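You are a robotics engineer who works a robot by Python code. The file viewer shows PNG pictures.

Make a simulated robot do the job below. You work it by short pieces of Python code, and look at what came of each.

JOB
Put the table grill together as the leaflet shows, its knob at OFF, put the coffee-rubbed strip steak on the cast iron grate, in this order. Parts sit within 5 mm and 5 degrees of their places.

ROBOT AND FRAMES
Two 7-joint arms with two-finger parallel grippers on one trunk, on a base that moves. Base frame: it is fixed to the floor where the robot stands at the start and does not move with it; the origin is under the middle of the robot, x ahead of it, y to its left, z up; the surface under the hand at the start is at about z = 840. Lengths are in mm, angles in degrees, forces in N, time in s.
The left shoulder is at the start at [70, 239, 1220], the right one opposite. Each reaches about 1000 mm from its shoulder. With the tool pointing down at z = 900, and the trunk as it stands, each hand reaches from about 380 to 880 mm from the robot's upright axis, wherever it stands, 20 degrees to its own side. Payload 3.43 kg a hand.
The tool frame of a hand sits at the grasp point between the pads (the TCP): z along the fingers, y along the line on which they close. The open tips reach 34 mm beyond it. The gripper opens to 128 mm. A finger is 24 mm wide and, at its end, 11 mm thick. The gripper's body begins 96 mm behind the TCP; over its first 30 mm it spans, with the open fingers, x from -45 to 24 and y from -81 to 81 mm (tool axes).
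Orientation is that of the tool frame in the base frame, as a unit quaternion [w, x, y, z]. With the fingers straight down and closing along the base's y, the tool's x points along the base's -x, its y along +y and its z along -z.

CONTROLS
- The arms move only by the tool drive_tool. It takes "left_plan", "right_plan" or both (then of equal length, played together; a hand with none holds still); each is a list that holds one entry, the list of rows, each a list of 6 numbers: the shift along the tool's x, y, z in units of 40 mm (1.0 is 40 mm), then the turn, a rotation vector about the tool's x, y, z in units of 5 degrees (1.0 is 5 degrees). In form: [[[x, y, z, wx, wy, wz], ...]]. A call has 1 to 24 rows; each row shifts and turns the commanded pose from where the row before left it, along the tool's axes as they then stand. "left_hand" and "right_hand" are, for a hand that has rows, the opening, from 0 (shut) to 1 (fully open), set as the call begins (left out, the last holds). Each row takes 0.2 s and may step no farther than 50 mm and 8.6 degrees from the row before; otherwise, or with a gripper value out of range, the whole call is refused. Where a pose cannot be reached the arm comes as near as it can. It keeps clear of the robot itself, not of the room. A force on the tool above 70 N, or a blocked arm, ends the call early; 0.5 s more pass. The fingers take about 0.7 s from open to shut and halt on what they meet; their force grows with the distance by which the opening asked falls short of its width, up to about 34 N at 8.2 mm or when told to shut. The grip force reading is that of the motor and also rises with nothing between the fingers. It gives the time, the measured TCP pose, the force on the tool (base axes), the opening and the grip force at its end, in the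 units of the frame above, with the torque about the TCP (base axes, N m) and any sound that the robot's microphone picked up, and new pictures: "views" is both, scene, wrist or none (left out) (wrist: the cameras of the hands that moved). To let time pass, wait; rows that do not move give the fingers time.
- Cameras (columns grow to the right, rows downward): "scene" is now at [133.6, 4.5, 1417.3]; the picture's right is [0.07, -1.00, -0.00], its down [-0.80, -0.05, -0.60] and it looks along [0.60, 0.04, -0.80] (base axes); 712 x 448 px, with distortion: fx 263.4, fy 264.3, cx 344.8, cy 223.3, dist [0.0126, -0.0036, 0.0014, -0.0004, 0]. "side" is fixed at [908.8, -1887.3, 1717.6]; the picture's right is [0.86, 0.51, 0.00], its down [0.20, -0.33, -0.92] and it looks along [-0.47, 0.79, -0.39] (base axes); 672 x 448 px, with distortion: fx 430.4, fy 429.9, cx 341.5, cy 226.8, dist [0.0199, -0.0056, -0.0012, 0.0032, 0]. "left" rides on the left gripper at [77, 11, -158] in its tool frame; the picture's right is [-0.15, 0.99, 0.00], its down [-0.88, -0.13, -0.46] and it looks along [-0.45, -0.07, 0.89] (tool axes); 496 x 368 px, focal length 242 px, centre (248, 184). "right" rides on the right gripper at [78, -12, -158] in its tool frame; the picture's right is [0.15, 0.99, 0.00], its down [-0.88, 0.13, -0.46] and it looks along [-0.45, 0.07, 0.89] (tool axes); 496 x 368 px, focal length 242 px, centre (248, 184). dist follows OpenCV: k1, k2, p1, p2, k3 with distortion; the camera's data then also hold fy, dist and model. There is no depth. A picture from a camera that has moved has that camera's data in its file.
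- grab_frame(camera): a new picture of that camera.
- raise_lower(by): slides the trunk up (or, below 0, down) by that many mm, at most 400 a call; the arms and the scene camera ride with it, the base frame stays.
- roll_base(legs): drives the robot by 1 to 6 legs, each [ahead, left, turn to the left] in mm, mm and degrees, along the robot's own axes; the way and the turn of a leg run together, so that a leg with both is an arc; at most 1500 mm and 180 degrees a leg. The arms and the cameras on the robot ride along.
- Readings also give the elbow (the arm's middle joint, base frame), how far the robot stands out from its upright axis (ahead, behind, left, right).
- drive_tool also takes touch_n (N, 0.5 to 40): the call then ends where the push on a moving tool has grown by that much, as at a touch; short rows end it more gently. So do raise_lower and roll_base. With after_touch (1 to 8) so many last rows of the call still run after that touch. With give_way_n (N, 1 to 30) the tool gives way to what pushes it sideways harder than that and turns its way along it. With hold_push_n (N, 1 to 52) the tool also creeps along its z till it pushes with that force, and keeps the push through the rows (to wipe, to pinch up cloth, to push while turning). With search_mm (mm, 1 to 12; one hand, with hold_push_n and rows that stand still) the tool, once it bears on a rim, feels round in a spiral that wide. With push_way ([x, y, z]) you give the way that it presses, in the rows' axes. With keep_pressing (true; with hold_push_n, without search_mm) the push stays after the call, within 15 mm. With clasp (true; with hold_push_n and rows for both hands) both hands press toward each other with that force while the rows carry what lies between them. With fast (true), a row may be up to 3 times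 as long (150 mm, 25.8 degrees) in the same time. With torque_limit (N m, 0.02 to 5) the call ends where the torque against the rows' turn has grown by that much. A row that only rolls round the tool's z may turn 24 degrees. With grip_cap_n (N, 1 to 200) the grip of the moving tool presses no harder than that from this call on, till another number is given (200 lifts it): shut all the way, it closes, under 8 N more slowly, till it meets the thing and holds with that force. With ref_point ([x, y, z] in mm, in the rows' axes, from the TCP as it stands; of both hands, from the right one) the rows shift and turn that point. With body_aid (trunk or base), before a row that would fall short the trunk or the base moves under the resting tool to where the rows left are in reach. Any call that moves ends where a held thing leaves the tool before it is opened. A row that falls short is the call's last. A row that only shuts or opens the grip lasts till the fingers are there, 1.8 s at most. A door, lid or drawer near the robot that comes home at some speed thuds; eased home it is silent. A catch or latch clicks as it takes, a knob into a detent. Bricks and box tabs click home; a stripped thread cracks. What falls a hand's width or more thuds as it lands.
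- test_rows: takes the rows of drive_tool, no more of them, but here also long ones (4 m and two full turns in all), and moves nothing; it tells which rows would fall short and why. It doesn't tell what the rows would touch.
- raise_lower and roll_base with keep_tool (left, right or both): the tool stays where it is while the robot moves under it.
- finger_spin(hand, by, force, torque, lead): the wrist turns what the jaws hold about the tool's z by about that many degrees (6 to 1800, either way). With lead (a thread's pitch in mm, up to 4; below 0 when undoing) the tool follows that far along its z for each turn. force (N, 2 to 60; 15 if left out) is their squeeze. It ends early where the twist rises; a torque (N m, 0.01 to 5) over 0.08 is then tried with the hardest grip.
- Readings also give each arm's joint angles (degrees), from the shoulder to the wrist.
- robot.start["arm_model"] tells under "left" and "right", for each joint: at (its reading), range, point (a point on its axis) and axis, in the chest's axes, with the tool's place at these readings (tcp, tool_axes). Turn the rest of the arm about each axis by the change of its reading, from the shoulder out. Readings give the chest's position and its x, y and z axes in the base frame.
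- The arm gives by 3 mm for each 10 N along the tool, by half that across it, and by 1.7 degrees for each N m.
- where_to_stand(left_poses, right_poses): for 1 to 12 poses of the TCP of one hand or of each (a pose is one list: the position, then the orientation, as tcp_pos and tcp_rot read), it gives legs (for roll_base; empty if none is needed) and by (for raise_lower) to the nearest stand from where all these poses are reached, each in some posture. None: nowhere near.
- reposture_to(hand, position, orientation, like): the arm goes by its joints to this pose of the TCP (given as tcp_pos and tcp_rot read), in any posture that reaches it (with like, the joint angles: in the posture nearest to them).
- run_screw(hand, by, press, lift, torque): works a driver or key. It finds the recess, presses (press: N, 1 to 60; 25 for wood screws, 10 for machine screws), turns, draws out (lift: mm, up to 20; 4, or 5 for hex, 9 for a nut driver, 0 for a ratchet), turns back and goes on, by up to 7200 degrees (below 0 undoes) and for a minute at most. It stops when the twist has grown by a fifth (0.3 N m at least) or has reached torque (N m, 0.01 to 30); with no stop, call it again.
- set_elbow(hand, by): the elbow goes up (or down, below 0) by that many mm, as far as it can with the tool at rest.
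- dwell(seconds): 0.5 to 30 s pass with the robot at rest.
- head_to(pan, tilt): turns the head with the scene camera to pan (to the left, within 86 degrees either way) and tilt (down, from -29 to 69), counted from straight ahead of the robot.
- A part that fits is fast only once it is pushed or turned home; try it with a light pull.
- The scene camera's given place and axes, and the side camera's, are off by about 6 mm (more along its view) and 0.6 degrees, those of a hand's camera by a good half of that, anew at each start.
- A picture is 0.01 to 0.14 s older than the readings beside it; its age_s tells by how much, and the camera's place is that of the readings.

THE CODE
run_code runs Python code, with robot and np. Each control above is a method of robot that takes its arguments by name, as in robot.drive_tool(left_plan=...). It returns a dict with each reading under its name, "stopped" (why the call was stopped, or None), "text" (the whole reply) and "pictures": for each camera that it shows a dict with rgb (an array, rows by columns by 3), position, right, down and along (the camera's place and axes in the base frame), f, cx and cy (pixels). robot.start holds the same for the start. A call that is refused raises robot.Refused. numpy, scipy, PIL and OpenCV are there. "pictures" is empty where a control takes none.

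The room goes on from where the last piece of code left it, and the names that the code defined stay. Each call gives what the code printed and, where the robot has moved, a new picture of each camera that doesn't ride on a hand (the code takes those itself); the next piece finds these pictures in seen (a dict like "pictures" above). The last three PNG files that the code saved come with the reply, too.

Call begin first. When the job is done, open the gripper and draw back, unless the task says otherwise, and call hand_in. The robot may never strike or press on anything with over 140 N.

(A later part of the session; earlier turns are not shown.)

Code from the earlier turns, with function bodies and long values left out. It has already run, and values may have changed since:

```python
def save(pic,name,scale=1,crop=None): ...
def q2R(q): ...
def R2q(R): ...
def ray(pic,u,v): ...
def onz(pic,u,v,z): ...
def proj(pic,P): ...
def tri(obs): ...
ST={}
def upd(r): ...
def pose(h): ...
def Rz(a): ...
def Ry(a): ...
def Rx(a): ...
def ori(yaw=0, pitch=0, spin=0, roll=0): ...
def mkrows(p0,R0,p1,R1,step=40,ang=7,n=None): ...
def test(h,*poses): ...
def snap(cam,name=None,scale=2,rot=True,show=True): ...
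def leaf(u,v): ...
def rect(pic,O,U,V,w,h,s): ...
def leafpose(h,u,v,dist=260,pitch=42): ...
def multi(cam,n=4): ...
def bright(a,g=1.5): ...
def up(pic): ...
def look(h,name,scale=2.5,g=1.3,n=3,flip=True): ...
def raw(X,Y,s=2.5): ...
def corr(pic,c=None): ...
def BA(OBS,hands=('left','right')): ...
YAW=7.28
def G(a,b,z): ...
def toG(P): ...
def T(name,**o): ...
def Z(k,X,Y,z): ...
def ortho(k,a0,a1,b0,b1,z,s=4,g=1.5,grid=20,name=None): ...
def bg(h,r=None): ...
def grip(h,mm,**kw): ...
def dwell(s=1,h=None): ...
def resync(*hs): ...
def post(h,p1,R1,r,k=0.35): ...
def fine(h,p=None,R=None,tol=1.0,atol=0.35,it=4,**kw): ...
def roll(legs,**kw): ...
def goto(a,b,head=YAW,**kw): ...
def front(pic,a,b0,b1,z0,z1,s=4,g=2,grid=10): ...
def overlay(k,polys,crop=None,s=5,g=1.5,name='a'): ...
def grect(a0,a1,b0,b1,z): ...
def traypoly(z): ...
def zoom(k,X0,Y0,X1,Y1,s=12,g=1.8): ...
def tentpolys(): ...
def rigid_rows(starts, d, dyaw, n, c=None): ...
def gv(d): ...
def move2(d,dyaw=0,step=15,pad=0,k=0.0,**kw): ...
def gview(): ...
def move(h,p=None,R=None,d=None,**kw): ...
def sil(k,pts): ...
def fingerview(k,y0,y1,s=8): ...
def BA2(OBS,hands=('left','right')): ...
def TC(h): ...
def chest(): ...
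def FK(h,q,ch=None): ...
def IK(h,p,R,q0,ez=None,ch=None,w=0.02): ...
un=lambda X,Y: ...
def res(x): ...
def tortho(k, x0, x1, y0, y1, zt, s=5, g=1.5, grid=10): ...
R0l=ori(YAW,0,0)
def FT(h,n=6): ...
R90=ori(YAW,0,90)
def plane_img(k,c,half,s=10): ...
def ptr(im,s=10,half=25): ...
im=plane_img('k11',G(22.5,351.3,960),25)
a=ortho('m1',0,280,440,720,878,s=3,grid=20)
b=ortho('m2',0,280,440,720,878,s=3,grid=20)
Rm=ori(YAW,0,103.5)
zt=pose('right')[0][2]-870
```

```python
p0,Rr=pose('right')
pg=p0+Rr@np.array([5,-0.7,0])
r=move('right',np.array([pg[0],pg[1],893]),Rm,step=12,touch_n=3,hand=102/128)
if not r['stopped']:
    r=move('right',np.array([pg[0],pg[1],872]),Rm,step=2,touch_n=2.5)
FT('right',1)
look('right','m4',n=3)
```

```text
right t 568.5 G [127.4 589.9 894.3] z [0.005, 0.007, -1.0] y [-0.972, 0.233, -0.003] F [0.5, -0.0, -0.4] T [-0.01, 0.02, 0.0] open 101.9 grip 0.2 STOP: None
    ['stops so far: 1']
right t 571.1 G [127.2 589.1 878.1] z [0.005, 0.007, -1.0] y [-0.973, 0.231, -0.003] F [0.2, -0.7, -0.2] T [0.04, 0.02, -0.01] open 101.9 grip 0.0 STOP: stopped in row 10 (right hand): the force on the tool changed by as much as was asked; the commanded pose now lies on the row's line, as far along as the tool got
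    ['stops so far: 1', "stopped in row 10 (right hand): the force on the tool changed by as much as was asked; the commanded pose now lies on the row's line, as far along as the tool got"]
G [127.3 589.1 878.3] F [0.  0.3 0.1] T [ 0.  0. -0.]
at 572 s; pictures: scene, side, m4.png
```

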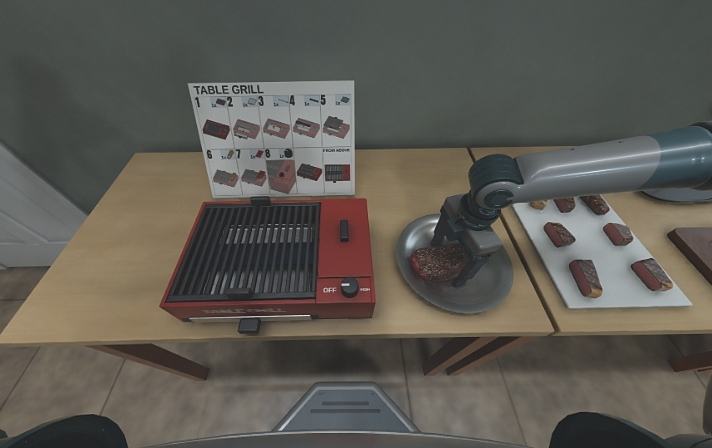

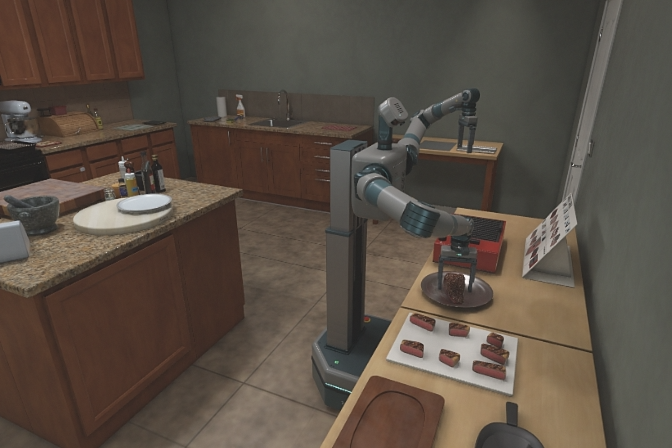

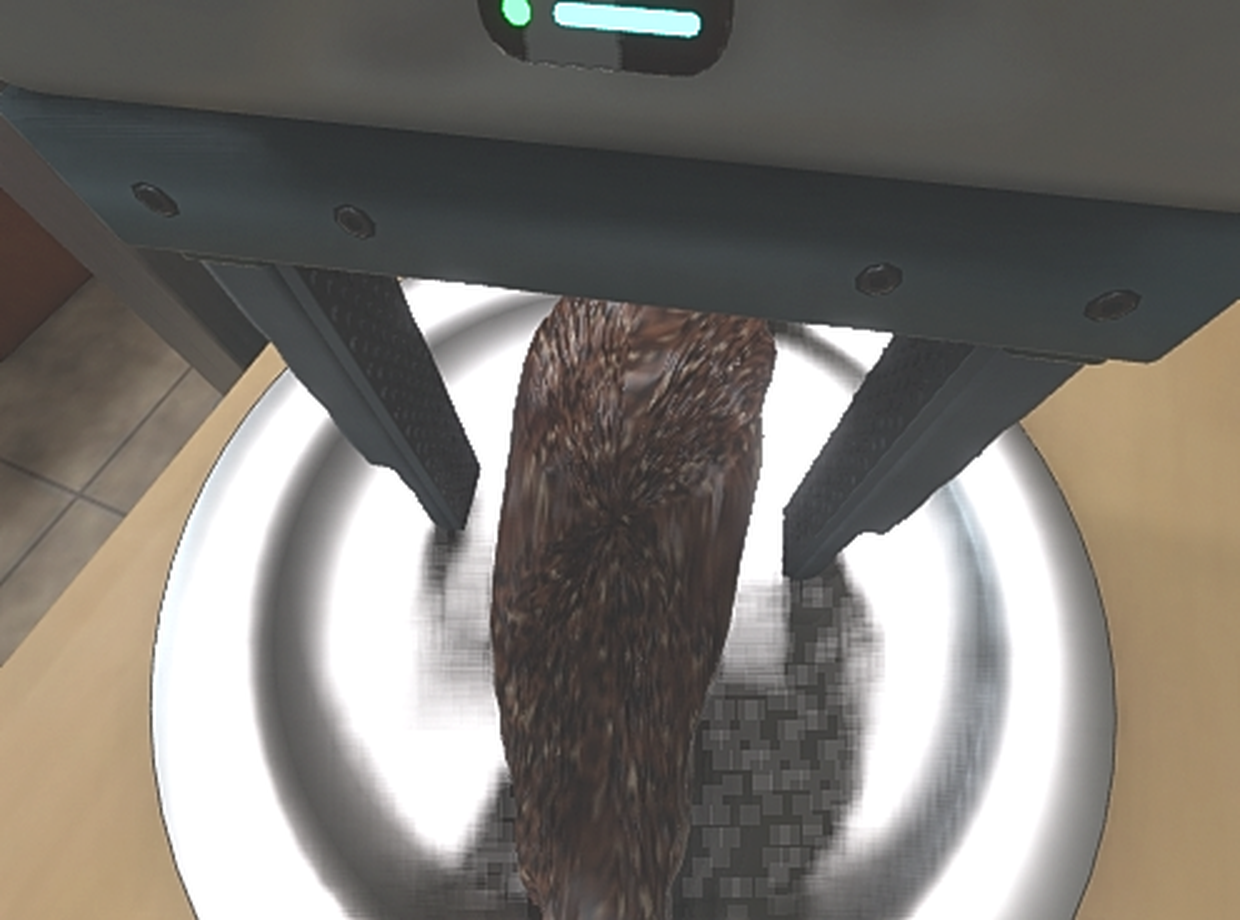

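```python
r=move('right',d=[0,0,3.5],step=2,pad=1)
grip('right',82)
grip('right',0,grip_cap_n=18)
FT('right',2); print(ST['right_opening'],ST['right_grip_force'])
SZ=pose('right')[0][2]
r=move('right',d=[0,0,20],step=4)
F,Tq=FT('right',3); print(ST['right_opening'],ST['right_grip_force'],[float(round(x,3)) for x in Tq])
look('right','m5',n=3)
```

```text
right t 572.3 G [126.6 590.3 881.4] z [0.007, 0.007, -1.0] y [-0.973, 0.231, -0.006] F [-0.6, 0.1, -0.8] T [-0.04, 0.0, 0.0] open 101.9 grip 0.1 STOP: None
    ['stops so far: 1']
right t 573.1 G [126.4 590.2 881.4] z [0.005, 0.007, -1.0] y [-0.972, 0.233, -0.003] F [1.1, -0.3, -0.2] T [0.03, -0.01, 0.03] open 82.1 grip 0.0 STOP: None
    ['stops so far: 1']
right t 574.9 G [126.6 590.3 881.3] z [-0.003, 0.006, -1.0] y [-0.973, 0.231, 0.004] F [0.0, 0.5, 0.7] T [-0.0, 0.01, 0.0] open 58.9 grip 11.6 STOP: None
    ['stops so far: 1']
G [126.6 590.2 881.5] F [0.2 0.1 1.1] T [-0.  0. -0.]
55.2 13.2
right t 577.4 G [127.7 590.  901.1] z [-0.001, 0.004, -1.0] y [-0.973, 0.229, 0.002] F [-0.5, -0.3, -3.5] T [0.02, 0.01, -0.03] open 51.9 grip 15.0 STOP: None
    ['stops so far: 1']
G [127.7 589.5 901.6] F [-0.   0.  -3.3] T [-0. -0.  0.]
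51.5 14.7 [-0.009, -0.011, 0.0]
at 579 s; pictures: scene, side, m5.png
```

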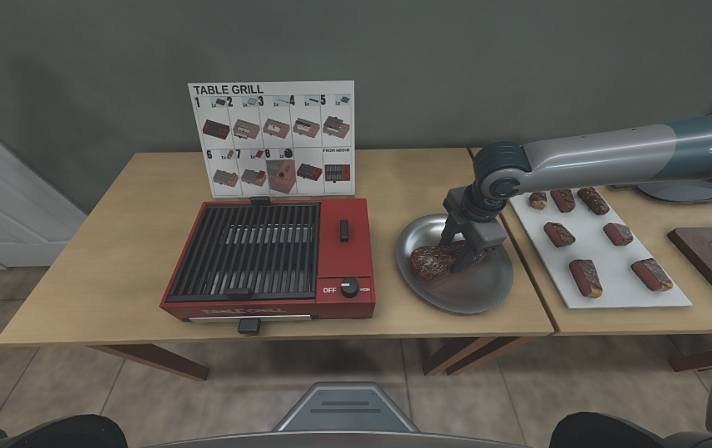

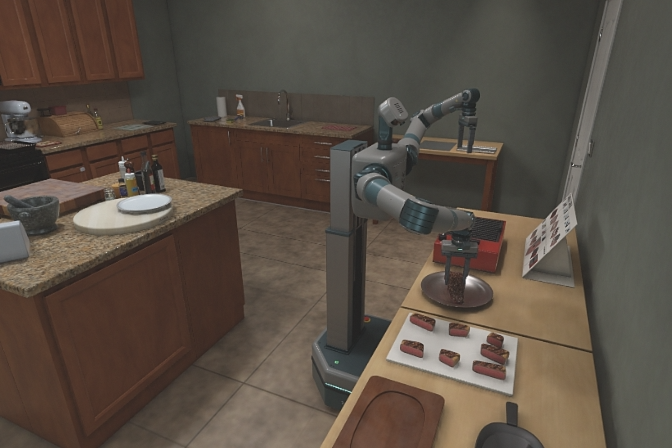

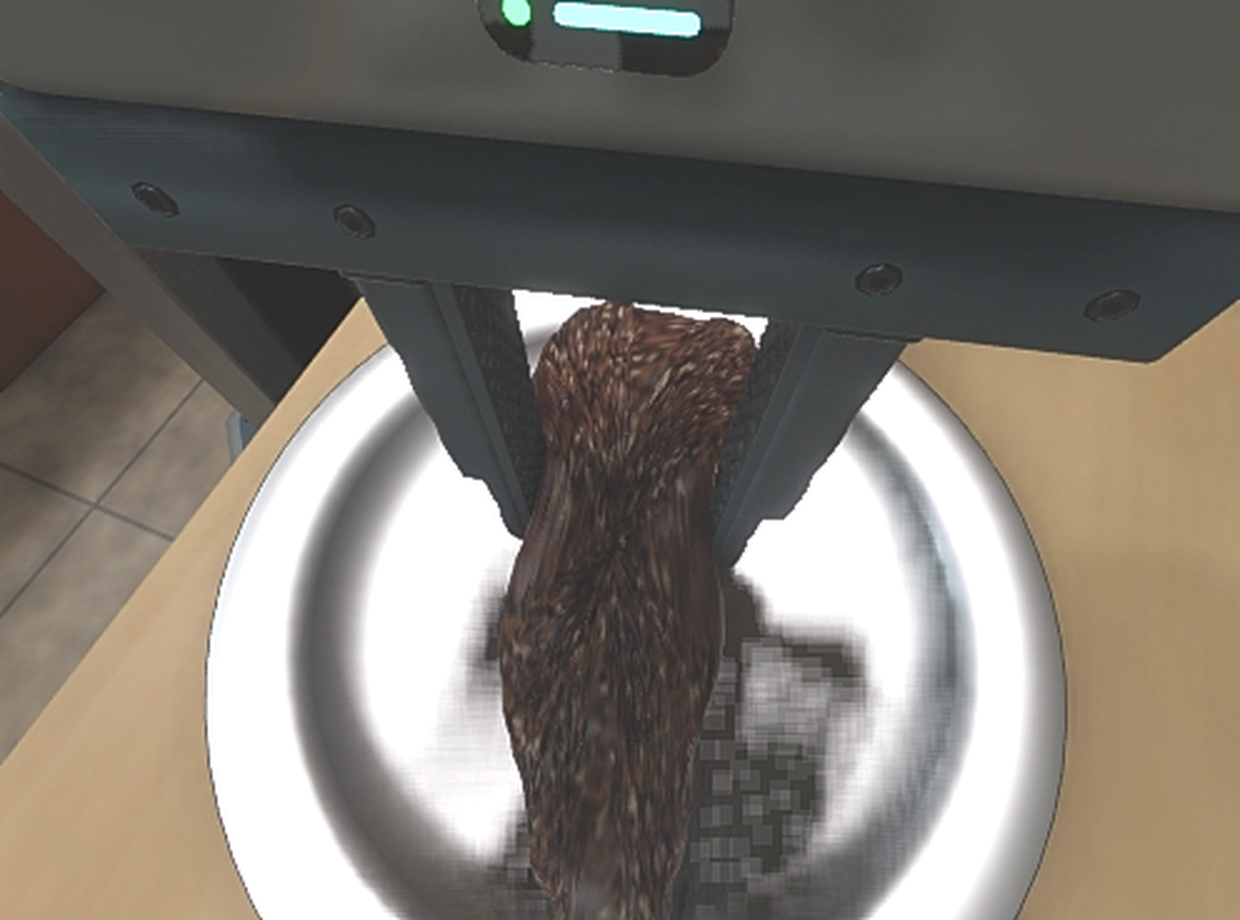

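```python
r=move('right',d=[0,0,45],step=8)
F,Tq=FT('right',2); print(ST['right_opening'],ST['right_grip_force'],[float(round(x,3)) for x in Tq])
look('right','m6',n=2)
sc=multi('scene',2); save(bright(sc['rgb'][170:320,380:540],1.5),'a.png',6)
sd=multi('side',2); save(bright(sd['rgb'][220:320,410:510],1.6),'b.png',8)
```

```text
right t 580.7 G [126.3 589.  946.7] z [0.004, 0.004, -1.0] y [-0.973, 0.231, -0.003] F [0.3, -1.0, -4.0] T [-0.0, -0.04, 0.0] open 51.2 grip 15.5 STOP: None
    ['stops so far: 1']
G [126.7 589.1 946.8] F [ 0.  -0.2 -3.6] T [-0. -0.  0.]
51.2 15.1 [-0.017, -0.027, 0.01]
at 582 s; pictures: scene, side, m6.png, a.png, b.png
```

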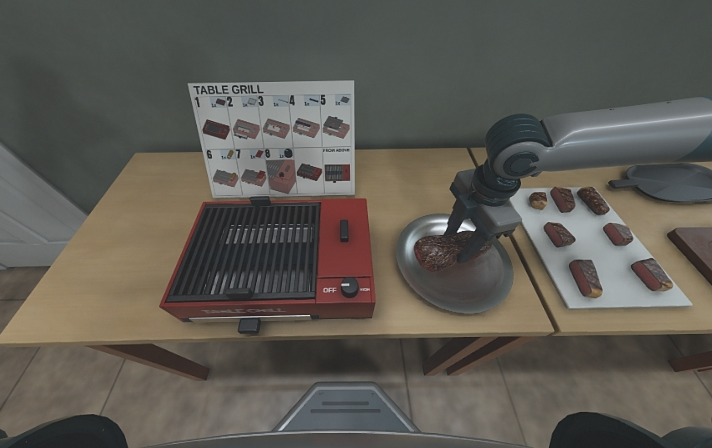

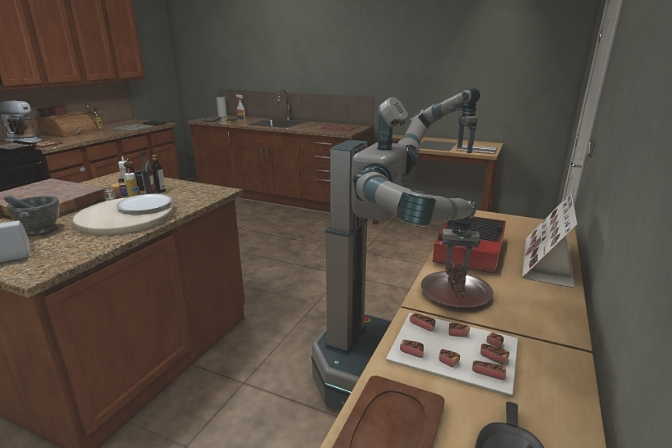

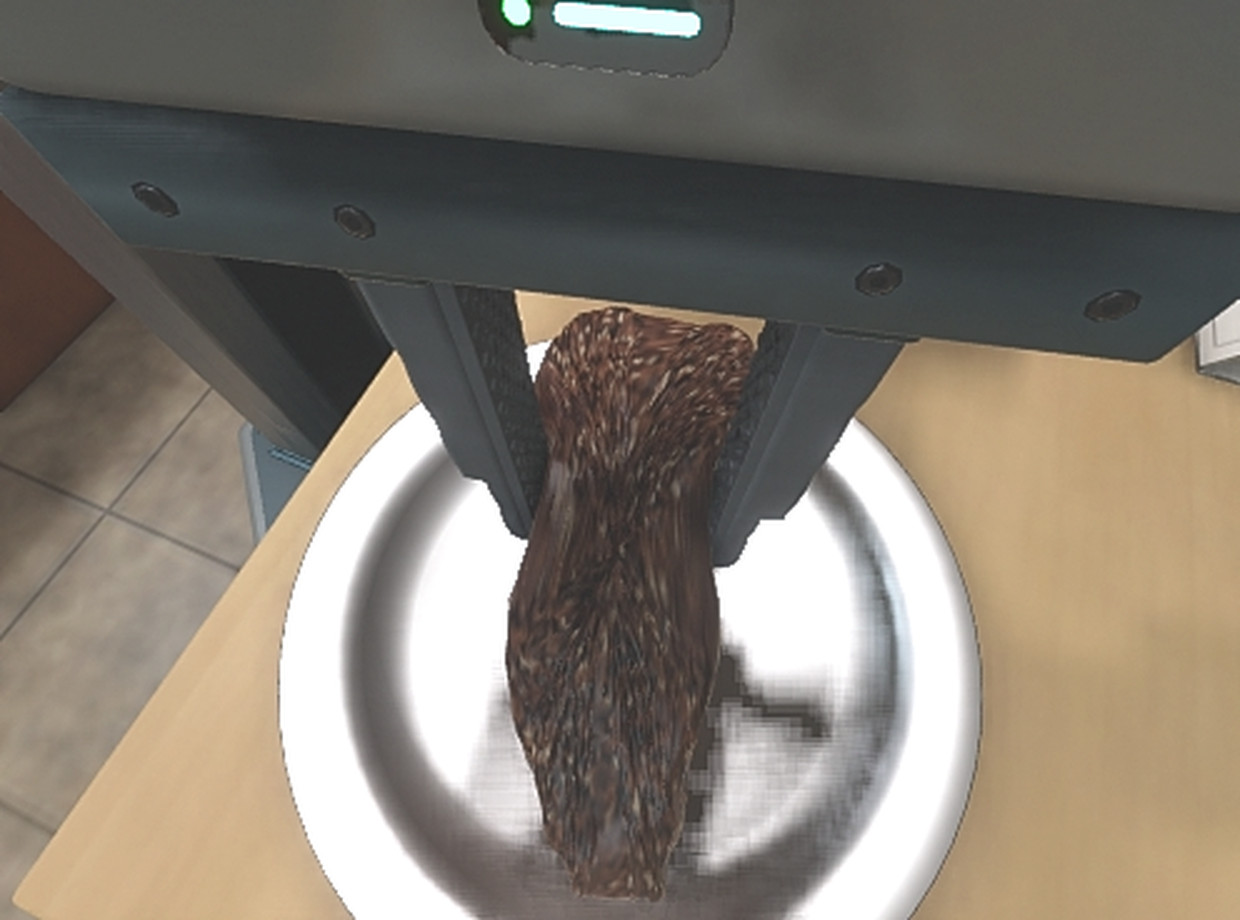

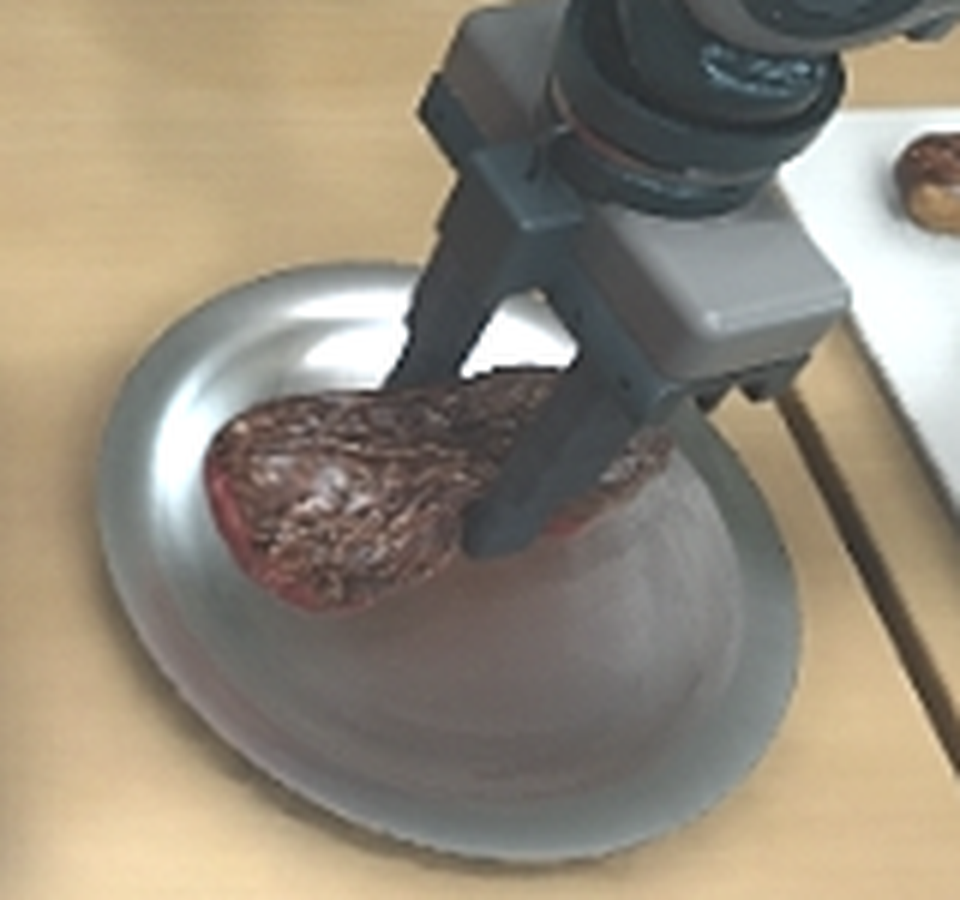

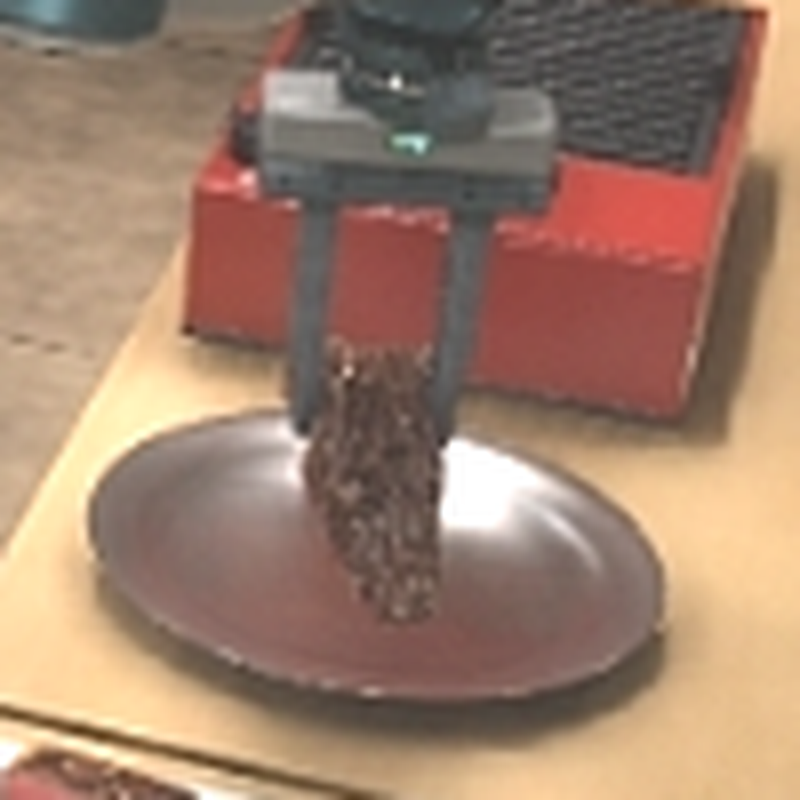

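```python
r=move('right',G(127,585,1075),Rm,step=15)
F,Tq=FT('right',1); print(ST['right_opening'],ST['right_grip_force'])
look('right','m7',n=1)
if F[2]<-2.5 and ST['right_opening']>45:
    r=move('right',G(129,137,1075),R90,step=22,ang=3)
    print(ST['right_joint angles'],toG(ST['right_elbow']))
    F,Tq=FT('right',1); print(ST['right_opening'],ST['right_grip_force'])
    look('right','m8',n=2)
```

```text
right t 584.1 G [ 128.   584.8 1075.9] z [-0.006, -0.003, -1.0] y [-0.973, 0.231, 0.005] F [0.6, -0.8, -4.1] T [-0.01, -0.02, 0.03] open 50.7 grip 15.2 STOP: None
    ['stops so far: 1']
G [ 127.9  584.8 1076.1] F [ 0.   0.2 -4. ] T [-0. -0. -0.]
50.7 15.4
right t 589.6 G [ 128.   136.2 1076.4] z [0.001, -0.008, -1.0] y [-1.0, 0.005, -0.001] F [-0.7, -0.3, -3.7] T [-0.03, -0.0, 0.01] open 49.6 grip 15.7 STOP: None
    ['stops so far: 1']
[113.8, -10.0, -99.2, 92.2, 113.1, -76.1, 6.4] [ 132.5  472.2 1382. ]
G [ 127.7  135.9 1076.4] F [-0.2 -0.2 -3.4] T [ 0.  -0.1 -0. ]
49.3 15.2
at 590 s; pictures: scene, side, m7.png, m8.png
```

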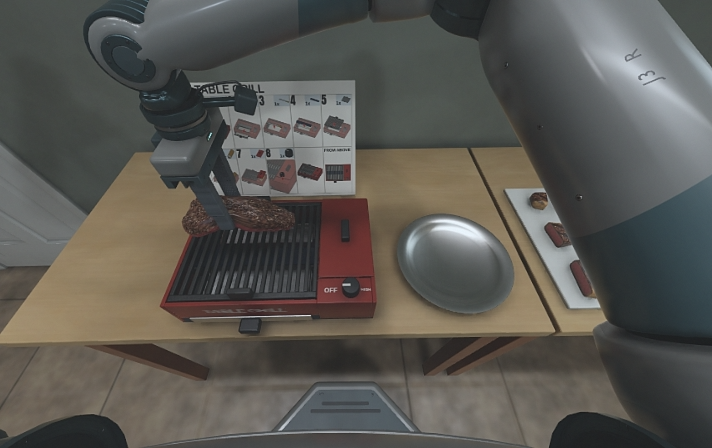

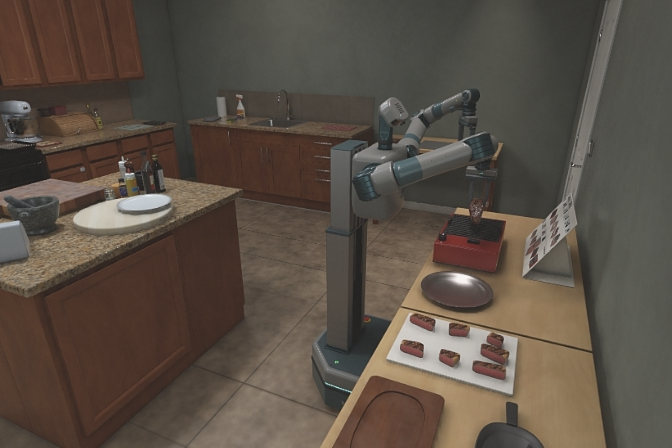

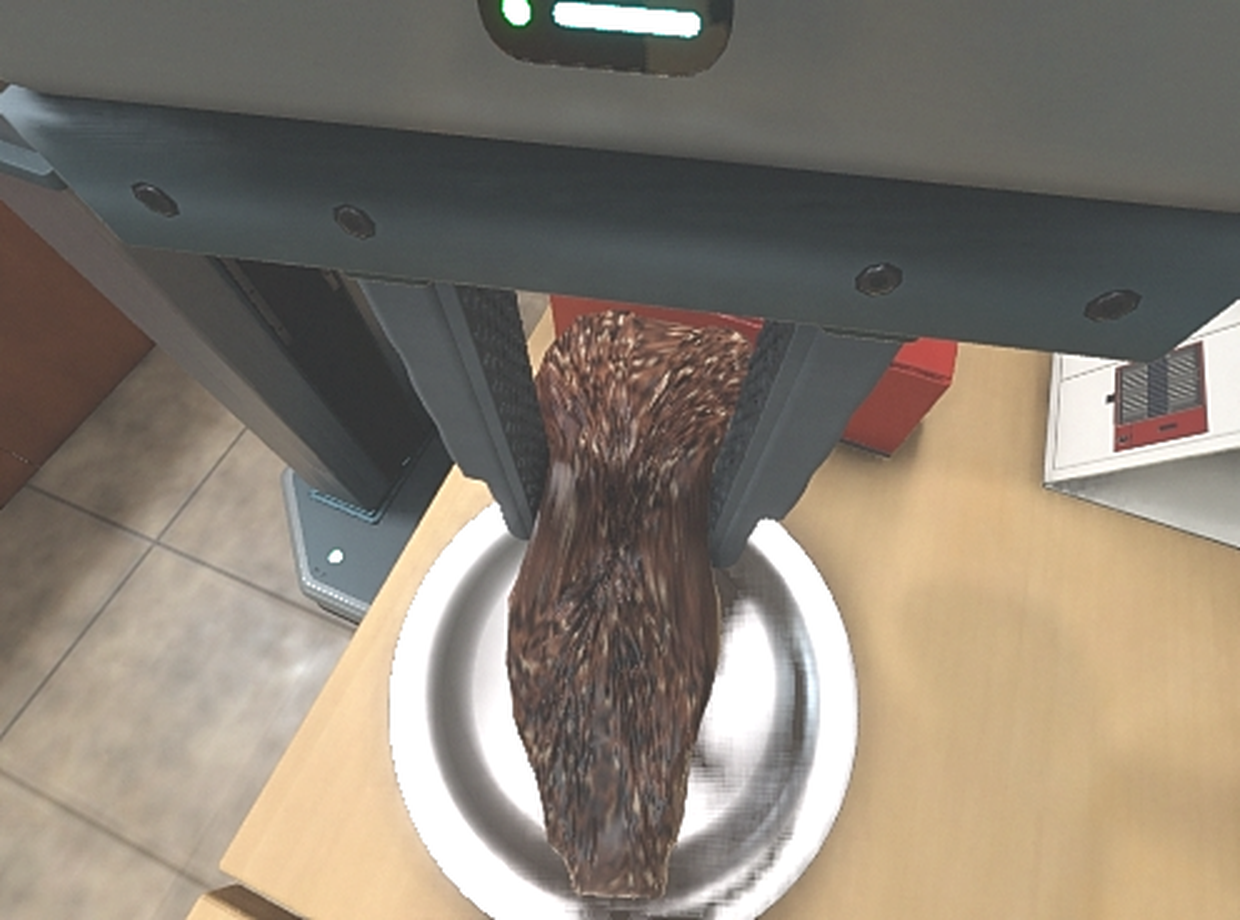

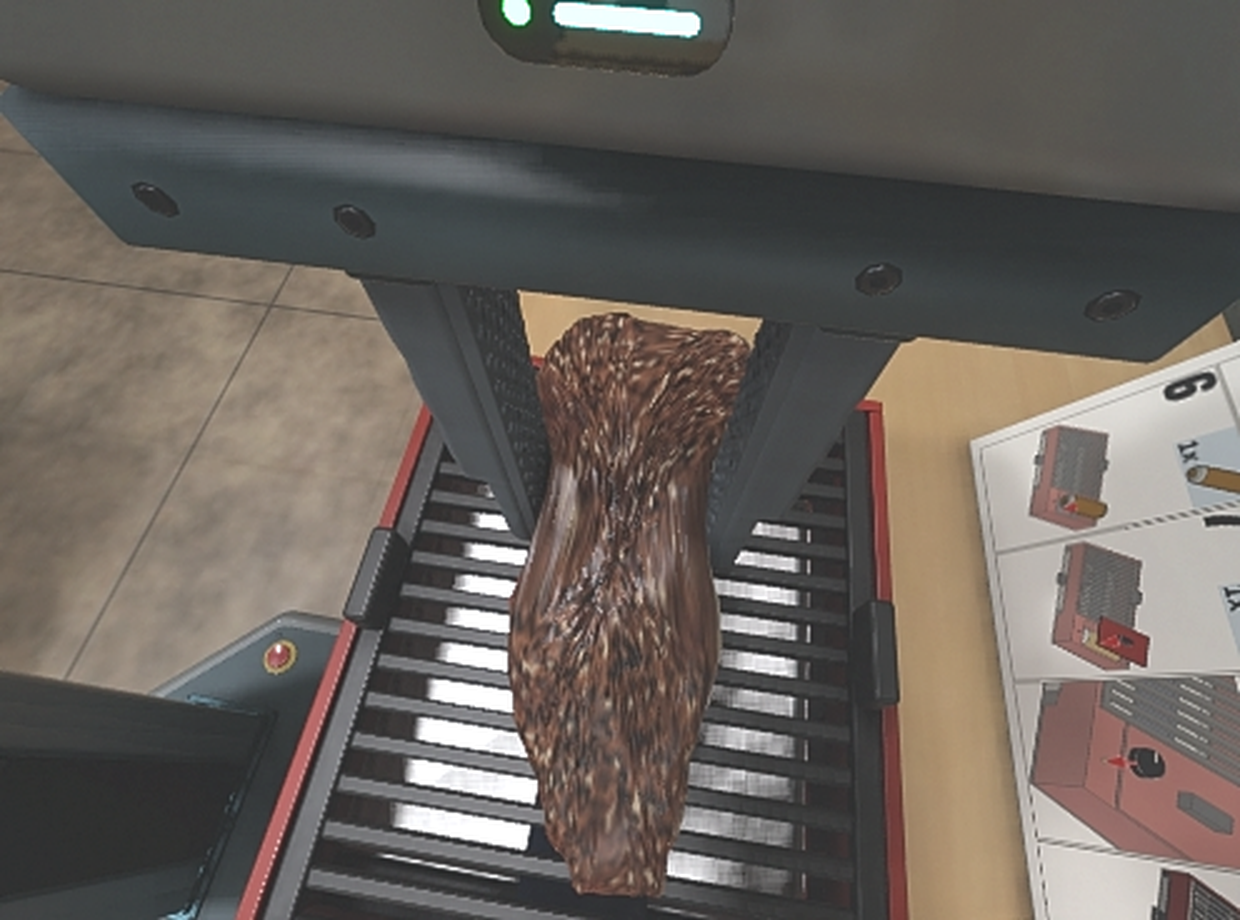

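```python
r=move('right',G(129,137,1020),R90,step=12)
for z in (1005,995,988,983,980):
    r=move('right',G(129,137,z),R90,step=3,quiet=True,touch_n=5)
    F,Tq=FT('right',1)
    if r['stopped'] or F[2]>-0.2: break
look('right','m9',n=2)
sc=multi('scene',2); save(bright(sc['rgb'][170:330,150:390],1.5),'a.png',5)
```

```text
right t 591.6 G [ 127.   137.5 1022.2] z [0.001, 0.004, -1.0] y [-1.0, -0.004, -0.001] F [0.1, -0.4, -3.7] T [0.0, -0.03, -0.01] open 49.3 grip 15.7 STOP: None
    ['stops so far: 1']
G [ 129.5  137.6 1004.5] F [-0.  -0.3 -3.3] T [-0. -0.  0.]
G [130.5 136.6 995.1] F [-0.1  0.2 -2.4] T [ 0. -0.  0.]
G [129.  137.9 987.2] F [ 0.1  0.1 -2. ] T [0. 0. 0.]
G [130.5 137.1 984.4] F [ 0.3  0.3 -1.1] T [-0. -0.  0.]
G [129.5 137.1 981. ] F [ 0.5 -0.1  3.2] T [0. 0. 0.]
at 600 s; pictures: scene, side, m9.png, a.png
```

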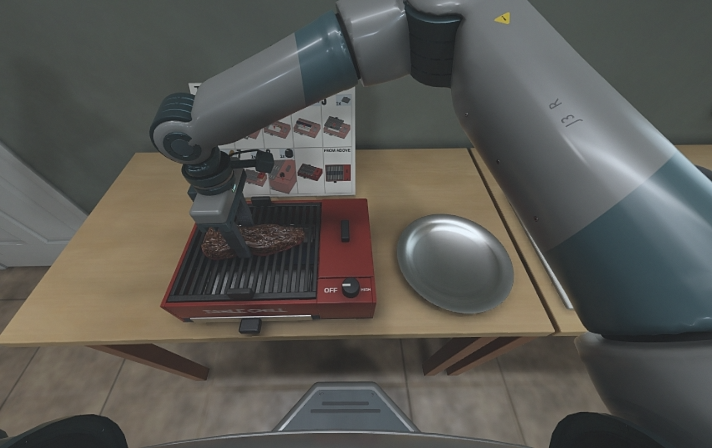

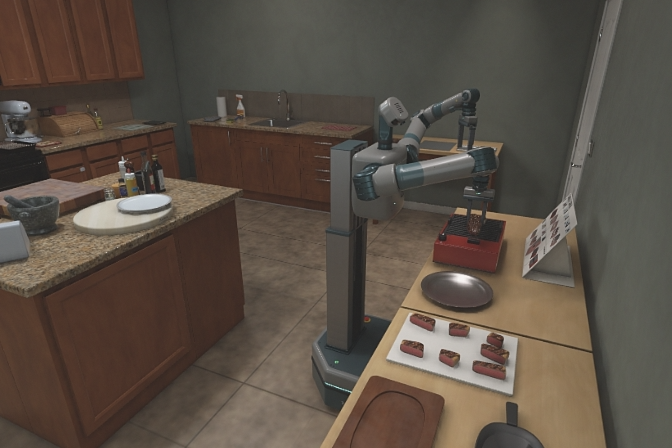

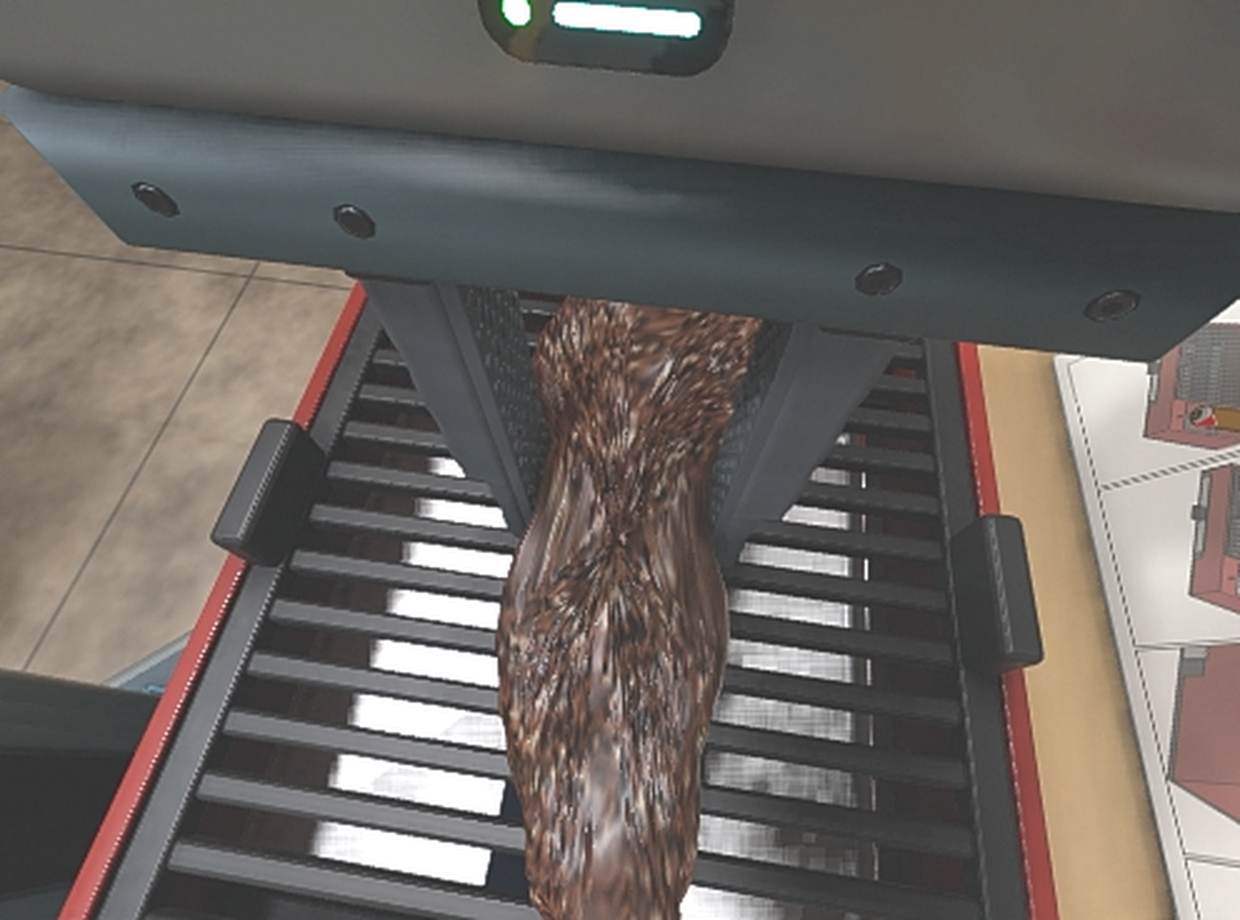

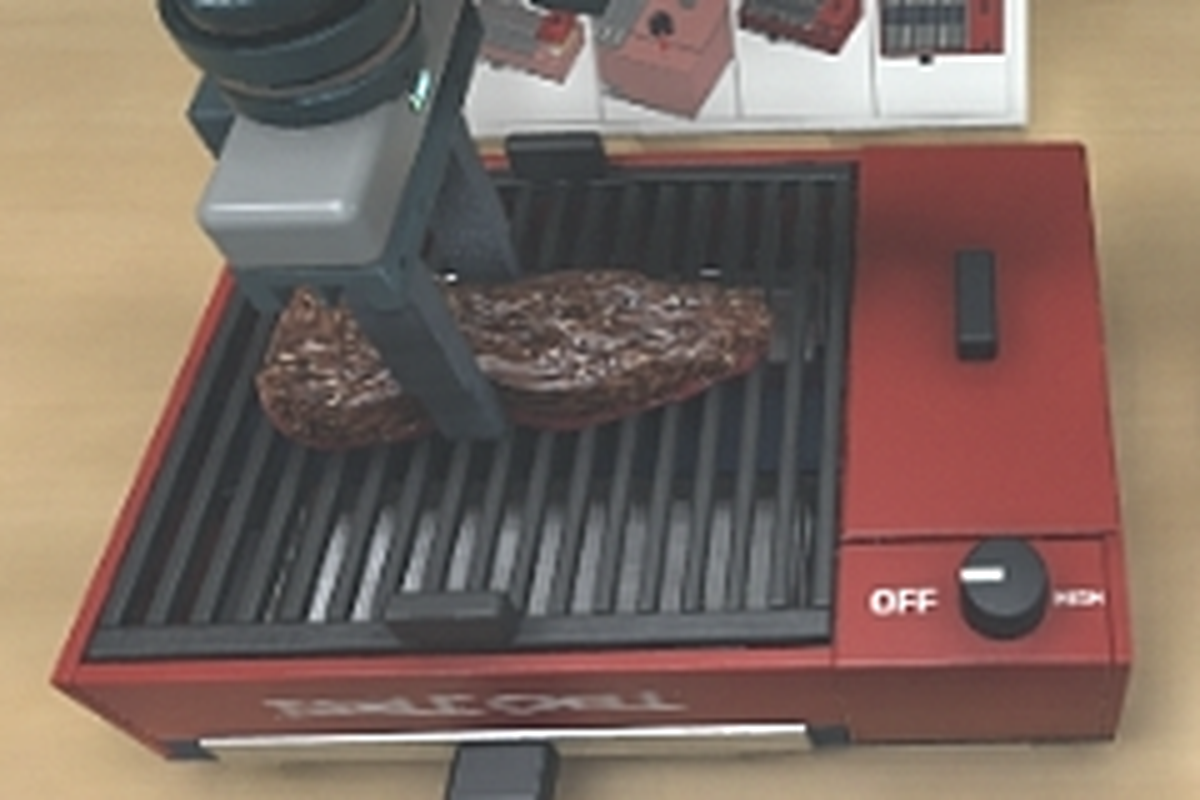

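```python
r=move('right',d=[0,0,1.2],step=1,pad=1)
grip('right',65); grip('right',85); grip('right',115)
FT('right',1)
r=move('right',d=[0,0,70],step=12)
FT('right',1)
r=move('right',G(129,110,1100),R90,hand=1.0)
look('right','m10',n=3)
ortho('m10',-30,290,-20,420,943,s=2.6,grid=20,name='a')
```

```text
right t 600.7 G [129.5 137.  981.7] z [-0.001, -0.001, -1.0] y [-1.0, 0.005, 0.001] F [0.6, 0.9, 0.0] T [0.03, 0.03, 0.0] open 49.7 grip 15.6 STOP: None
    ['stops so far: 1']
right t 601.5 G [129.1 137.  981.2] z [-0.001, 0.001, -1.0] y [-1.0, 0.005, 0.002] F [1.0, -0.7, -1.4] T [0.01, 0.02, 0.05] open 65.6 grip 2.5 STOP: None
    ['stops so far: 1']
right t 602.3 G [129.1 136.9 981.3] z [-0.001, 0.001, -1.0] y [-1.0, 0.005, 0.002] F [1.0, -0.6, 0.2] T [0.01, 0.0, -0.02] open 84.6 grip 0.0 STOP: None
    ['stops so far: 1']
right t 603.1 G [129.2 136.8 981.3] z [-0.003, 0.003, -1.0] y [-1.0, 0.005, 0.003] F [-0.4, -0.2, -0.6] T [0.03, -0.05, 0.0] open 114.4 grip 0.0 STOP: None
    ['stops so far: 1']
G [129.1 136.8 981.3] F [ 0.1 -0.5 -0.1] T [ 0. -0. -0.]
right t 605.3 G [ 129.4  135.8 1050.5] z [-0.002, 0.001, -1.0] y [-1.0, 0.002, 0.002] F [0.1, 0.4, 0.4] T [-0.01, -0.0, 0.03] open 114.4 grip 0.0 STOP: None
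    ['stops so far: 1']
G [ 129.3  135.8 1050.5] F [ 0.1 -0.   0.2] T [-0. -0. -0.]
right t 606.8 G [ 128.9  110.5 1098.9] z [-0.007, 0.004, -1.0] y [-1.0, 0.005, 0.007] F [-0.5, -0.5, -0.1] T [-0.01, -0.02, 0.0] open 127.4 grip 0.1 STOP: None
    ['stops so far: 1']
at 607 s; pictures: scene, side, m10.png, a.png
```

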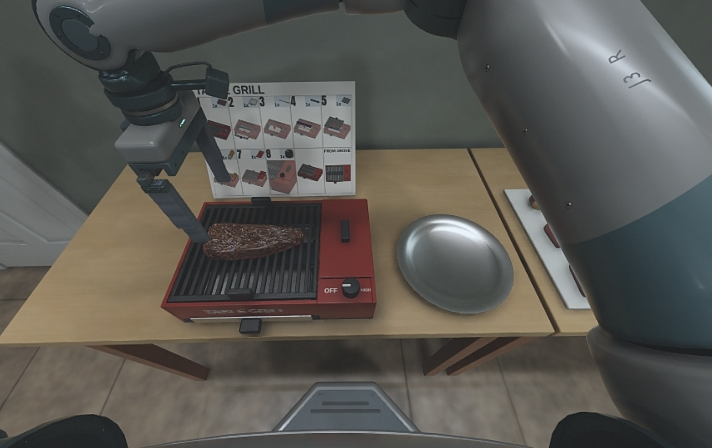

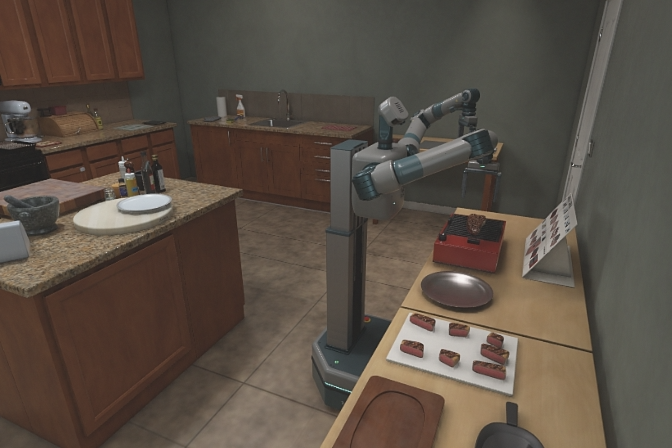

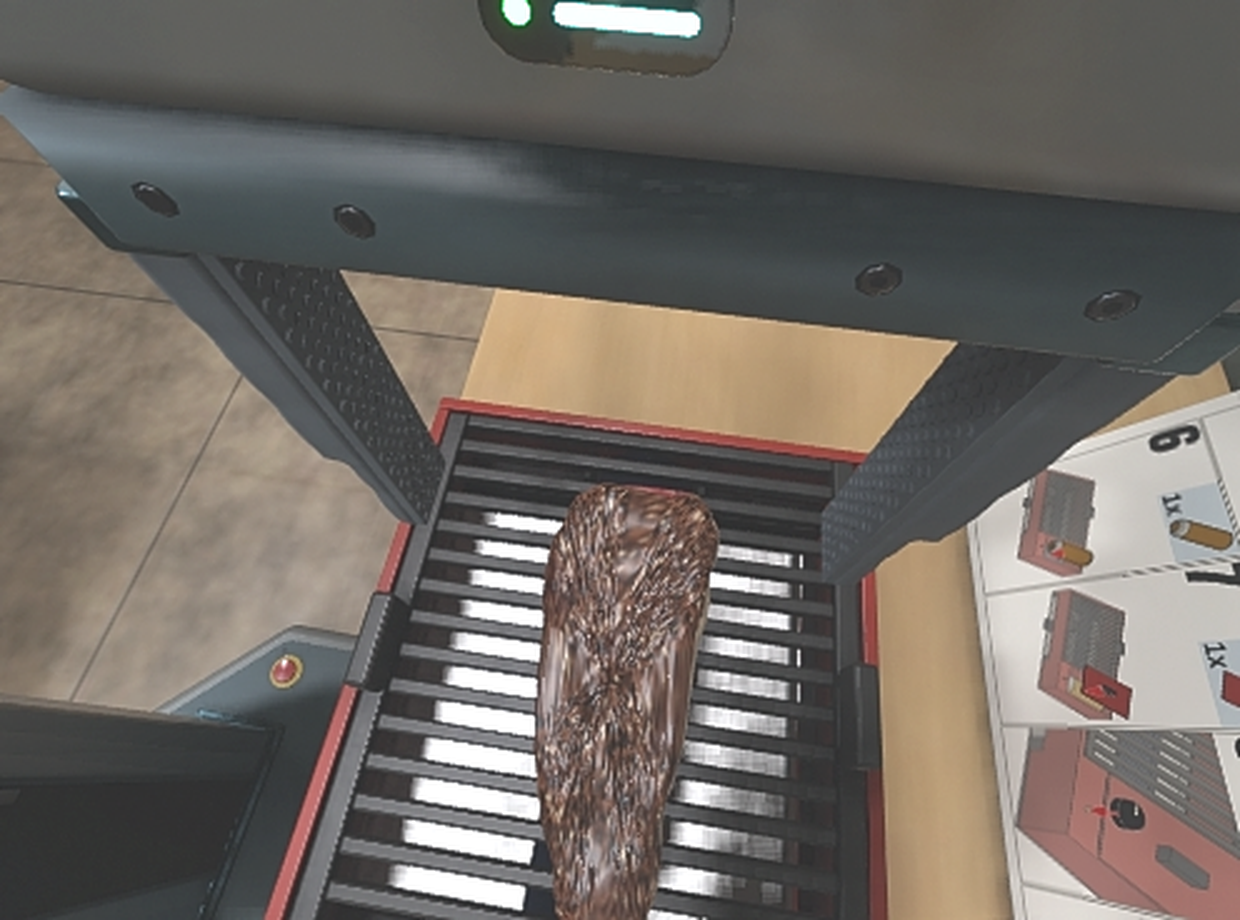

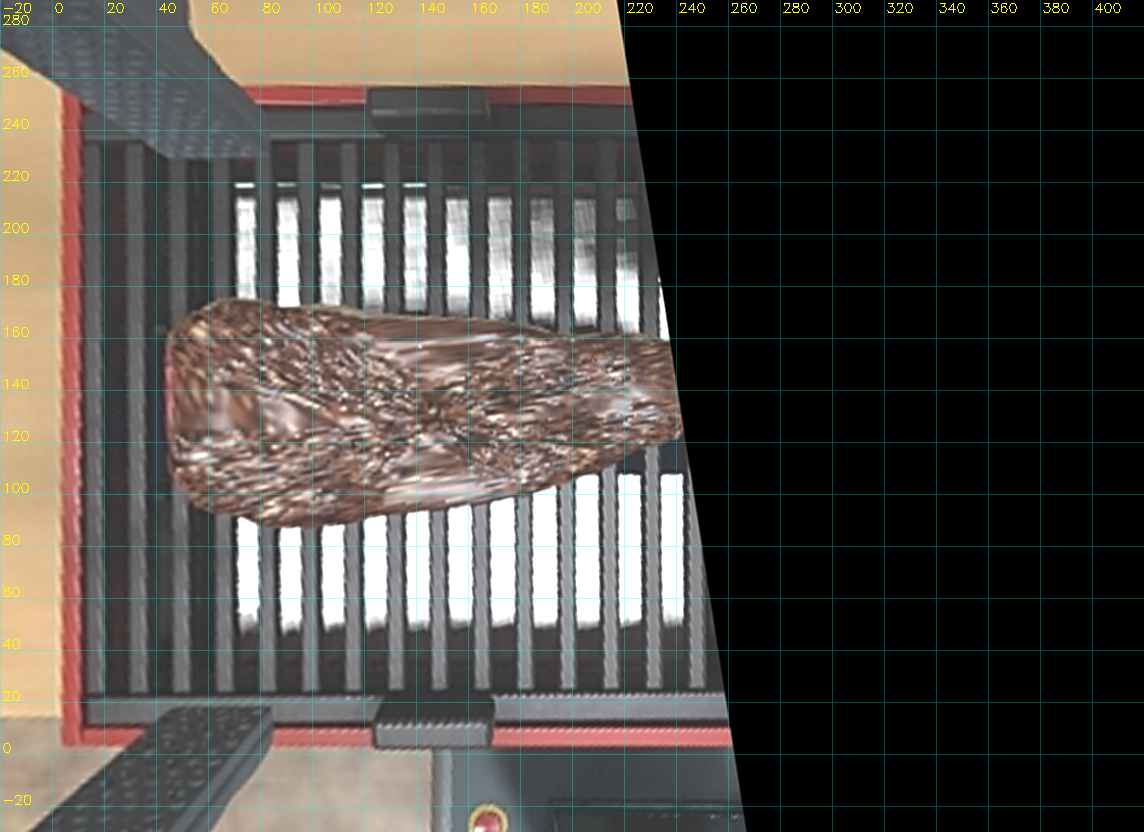

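```python
r=move('right',G(120,220,1150),ori(YAW,0,45))
r=move('right',G(90,210,1170),R0l); print(ST['right_joint angles'],toG(ST['right_elbow']))
look('right','z1',n=3)
ortho('z1',-70,290,-30,430,941,s=2.6,grid=20,name='a')
r=move('right',G(90,450,1170),ori(YAW,0,40))
r=move('right',G(70,680,1170),ori(YAW,0,40)); print(ST['right_joint angles'],toG(ST['right_elbow']))
dwell(2)
sc=multi('scene',4); save(bright(sc['rgb'][70:345,140:560],1.4),'b.png',3)
```

```text
right t 609.0 G [ 117.   221.5 1149.5] z [0.005, -0.004, -1.0] y [-0.704, -0.71, -0.001] F [-0.1, 0.3, -1.2] T [0.03, 0.0, 0.02] open 127.4 grip 0.1 STOP: None
    ['stops so far: 1']
right t 610.9 G [  89.8  209.6 1170.5] z [0.004, 0.0, -1.0] y [-0.001, -1.0, -0.0] F [-0.2, -0.4, 0.0] T [-0.01, 0.03, 0.01] open 127.4 grip 0.1 STOP: None
    ['stops so far: 1']
[135.4, -2.2, -106.3, 103.5, 133.4, -67.3, 88.9] [  53.4  531.3 1514.9]
right t 613.0 G [  88.1  448.8 1170. ] z [0.001, 0.004, -1.0] y [-0.639, -0.769, -0.004] F [0.0, -0.1, -0.1] T [-0.02, -0.01, -0.01] open 127.4 grip 0.1 STOP: None
    ['stops so far: 1']
right t 614.9 G [  70.9  680.4 1168.4] z [0.003, -0.003, -1.0] y [-0.639, -0.769, 0.0] F [-0.2, 0.8, -0.7] T [0.02, 0.03, 0.01] open 127.4 grip 0.2 STOP: None
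    ['stops so far: 1']
[135.1, 67.6, -108.2, 130.9, 118.1, -97.0, 21.7] [-117.1  960.9 1346.9]
left t 616.9 G [  -1.4 -184.4 1257.8] z [0.002, -0.002, -1.0] y [-0.493, -0.87, 0.001] F [0.0, -0.9, -0.7] T [0.01, -0.01, -0.01] open 127.7 grip 0.0 STOP: None
    ['stops so far: 1']
right t 616.9 G [  70.8  680.4 1168.7] z [-0.002, -0.001, -1.0] y [-0.639, -0.769, 0.003] F [-0.6, -0.1, -0.4] T [-0.02, -0.0, 0.02] open 127.4 grip 0.2 STOP: None
    ['stops so far: 1']
at 617 s; pictures: scene, side, z1.png, a.png, b.png
```

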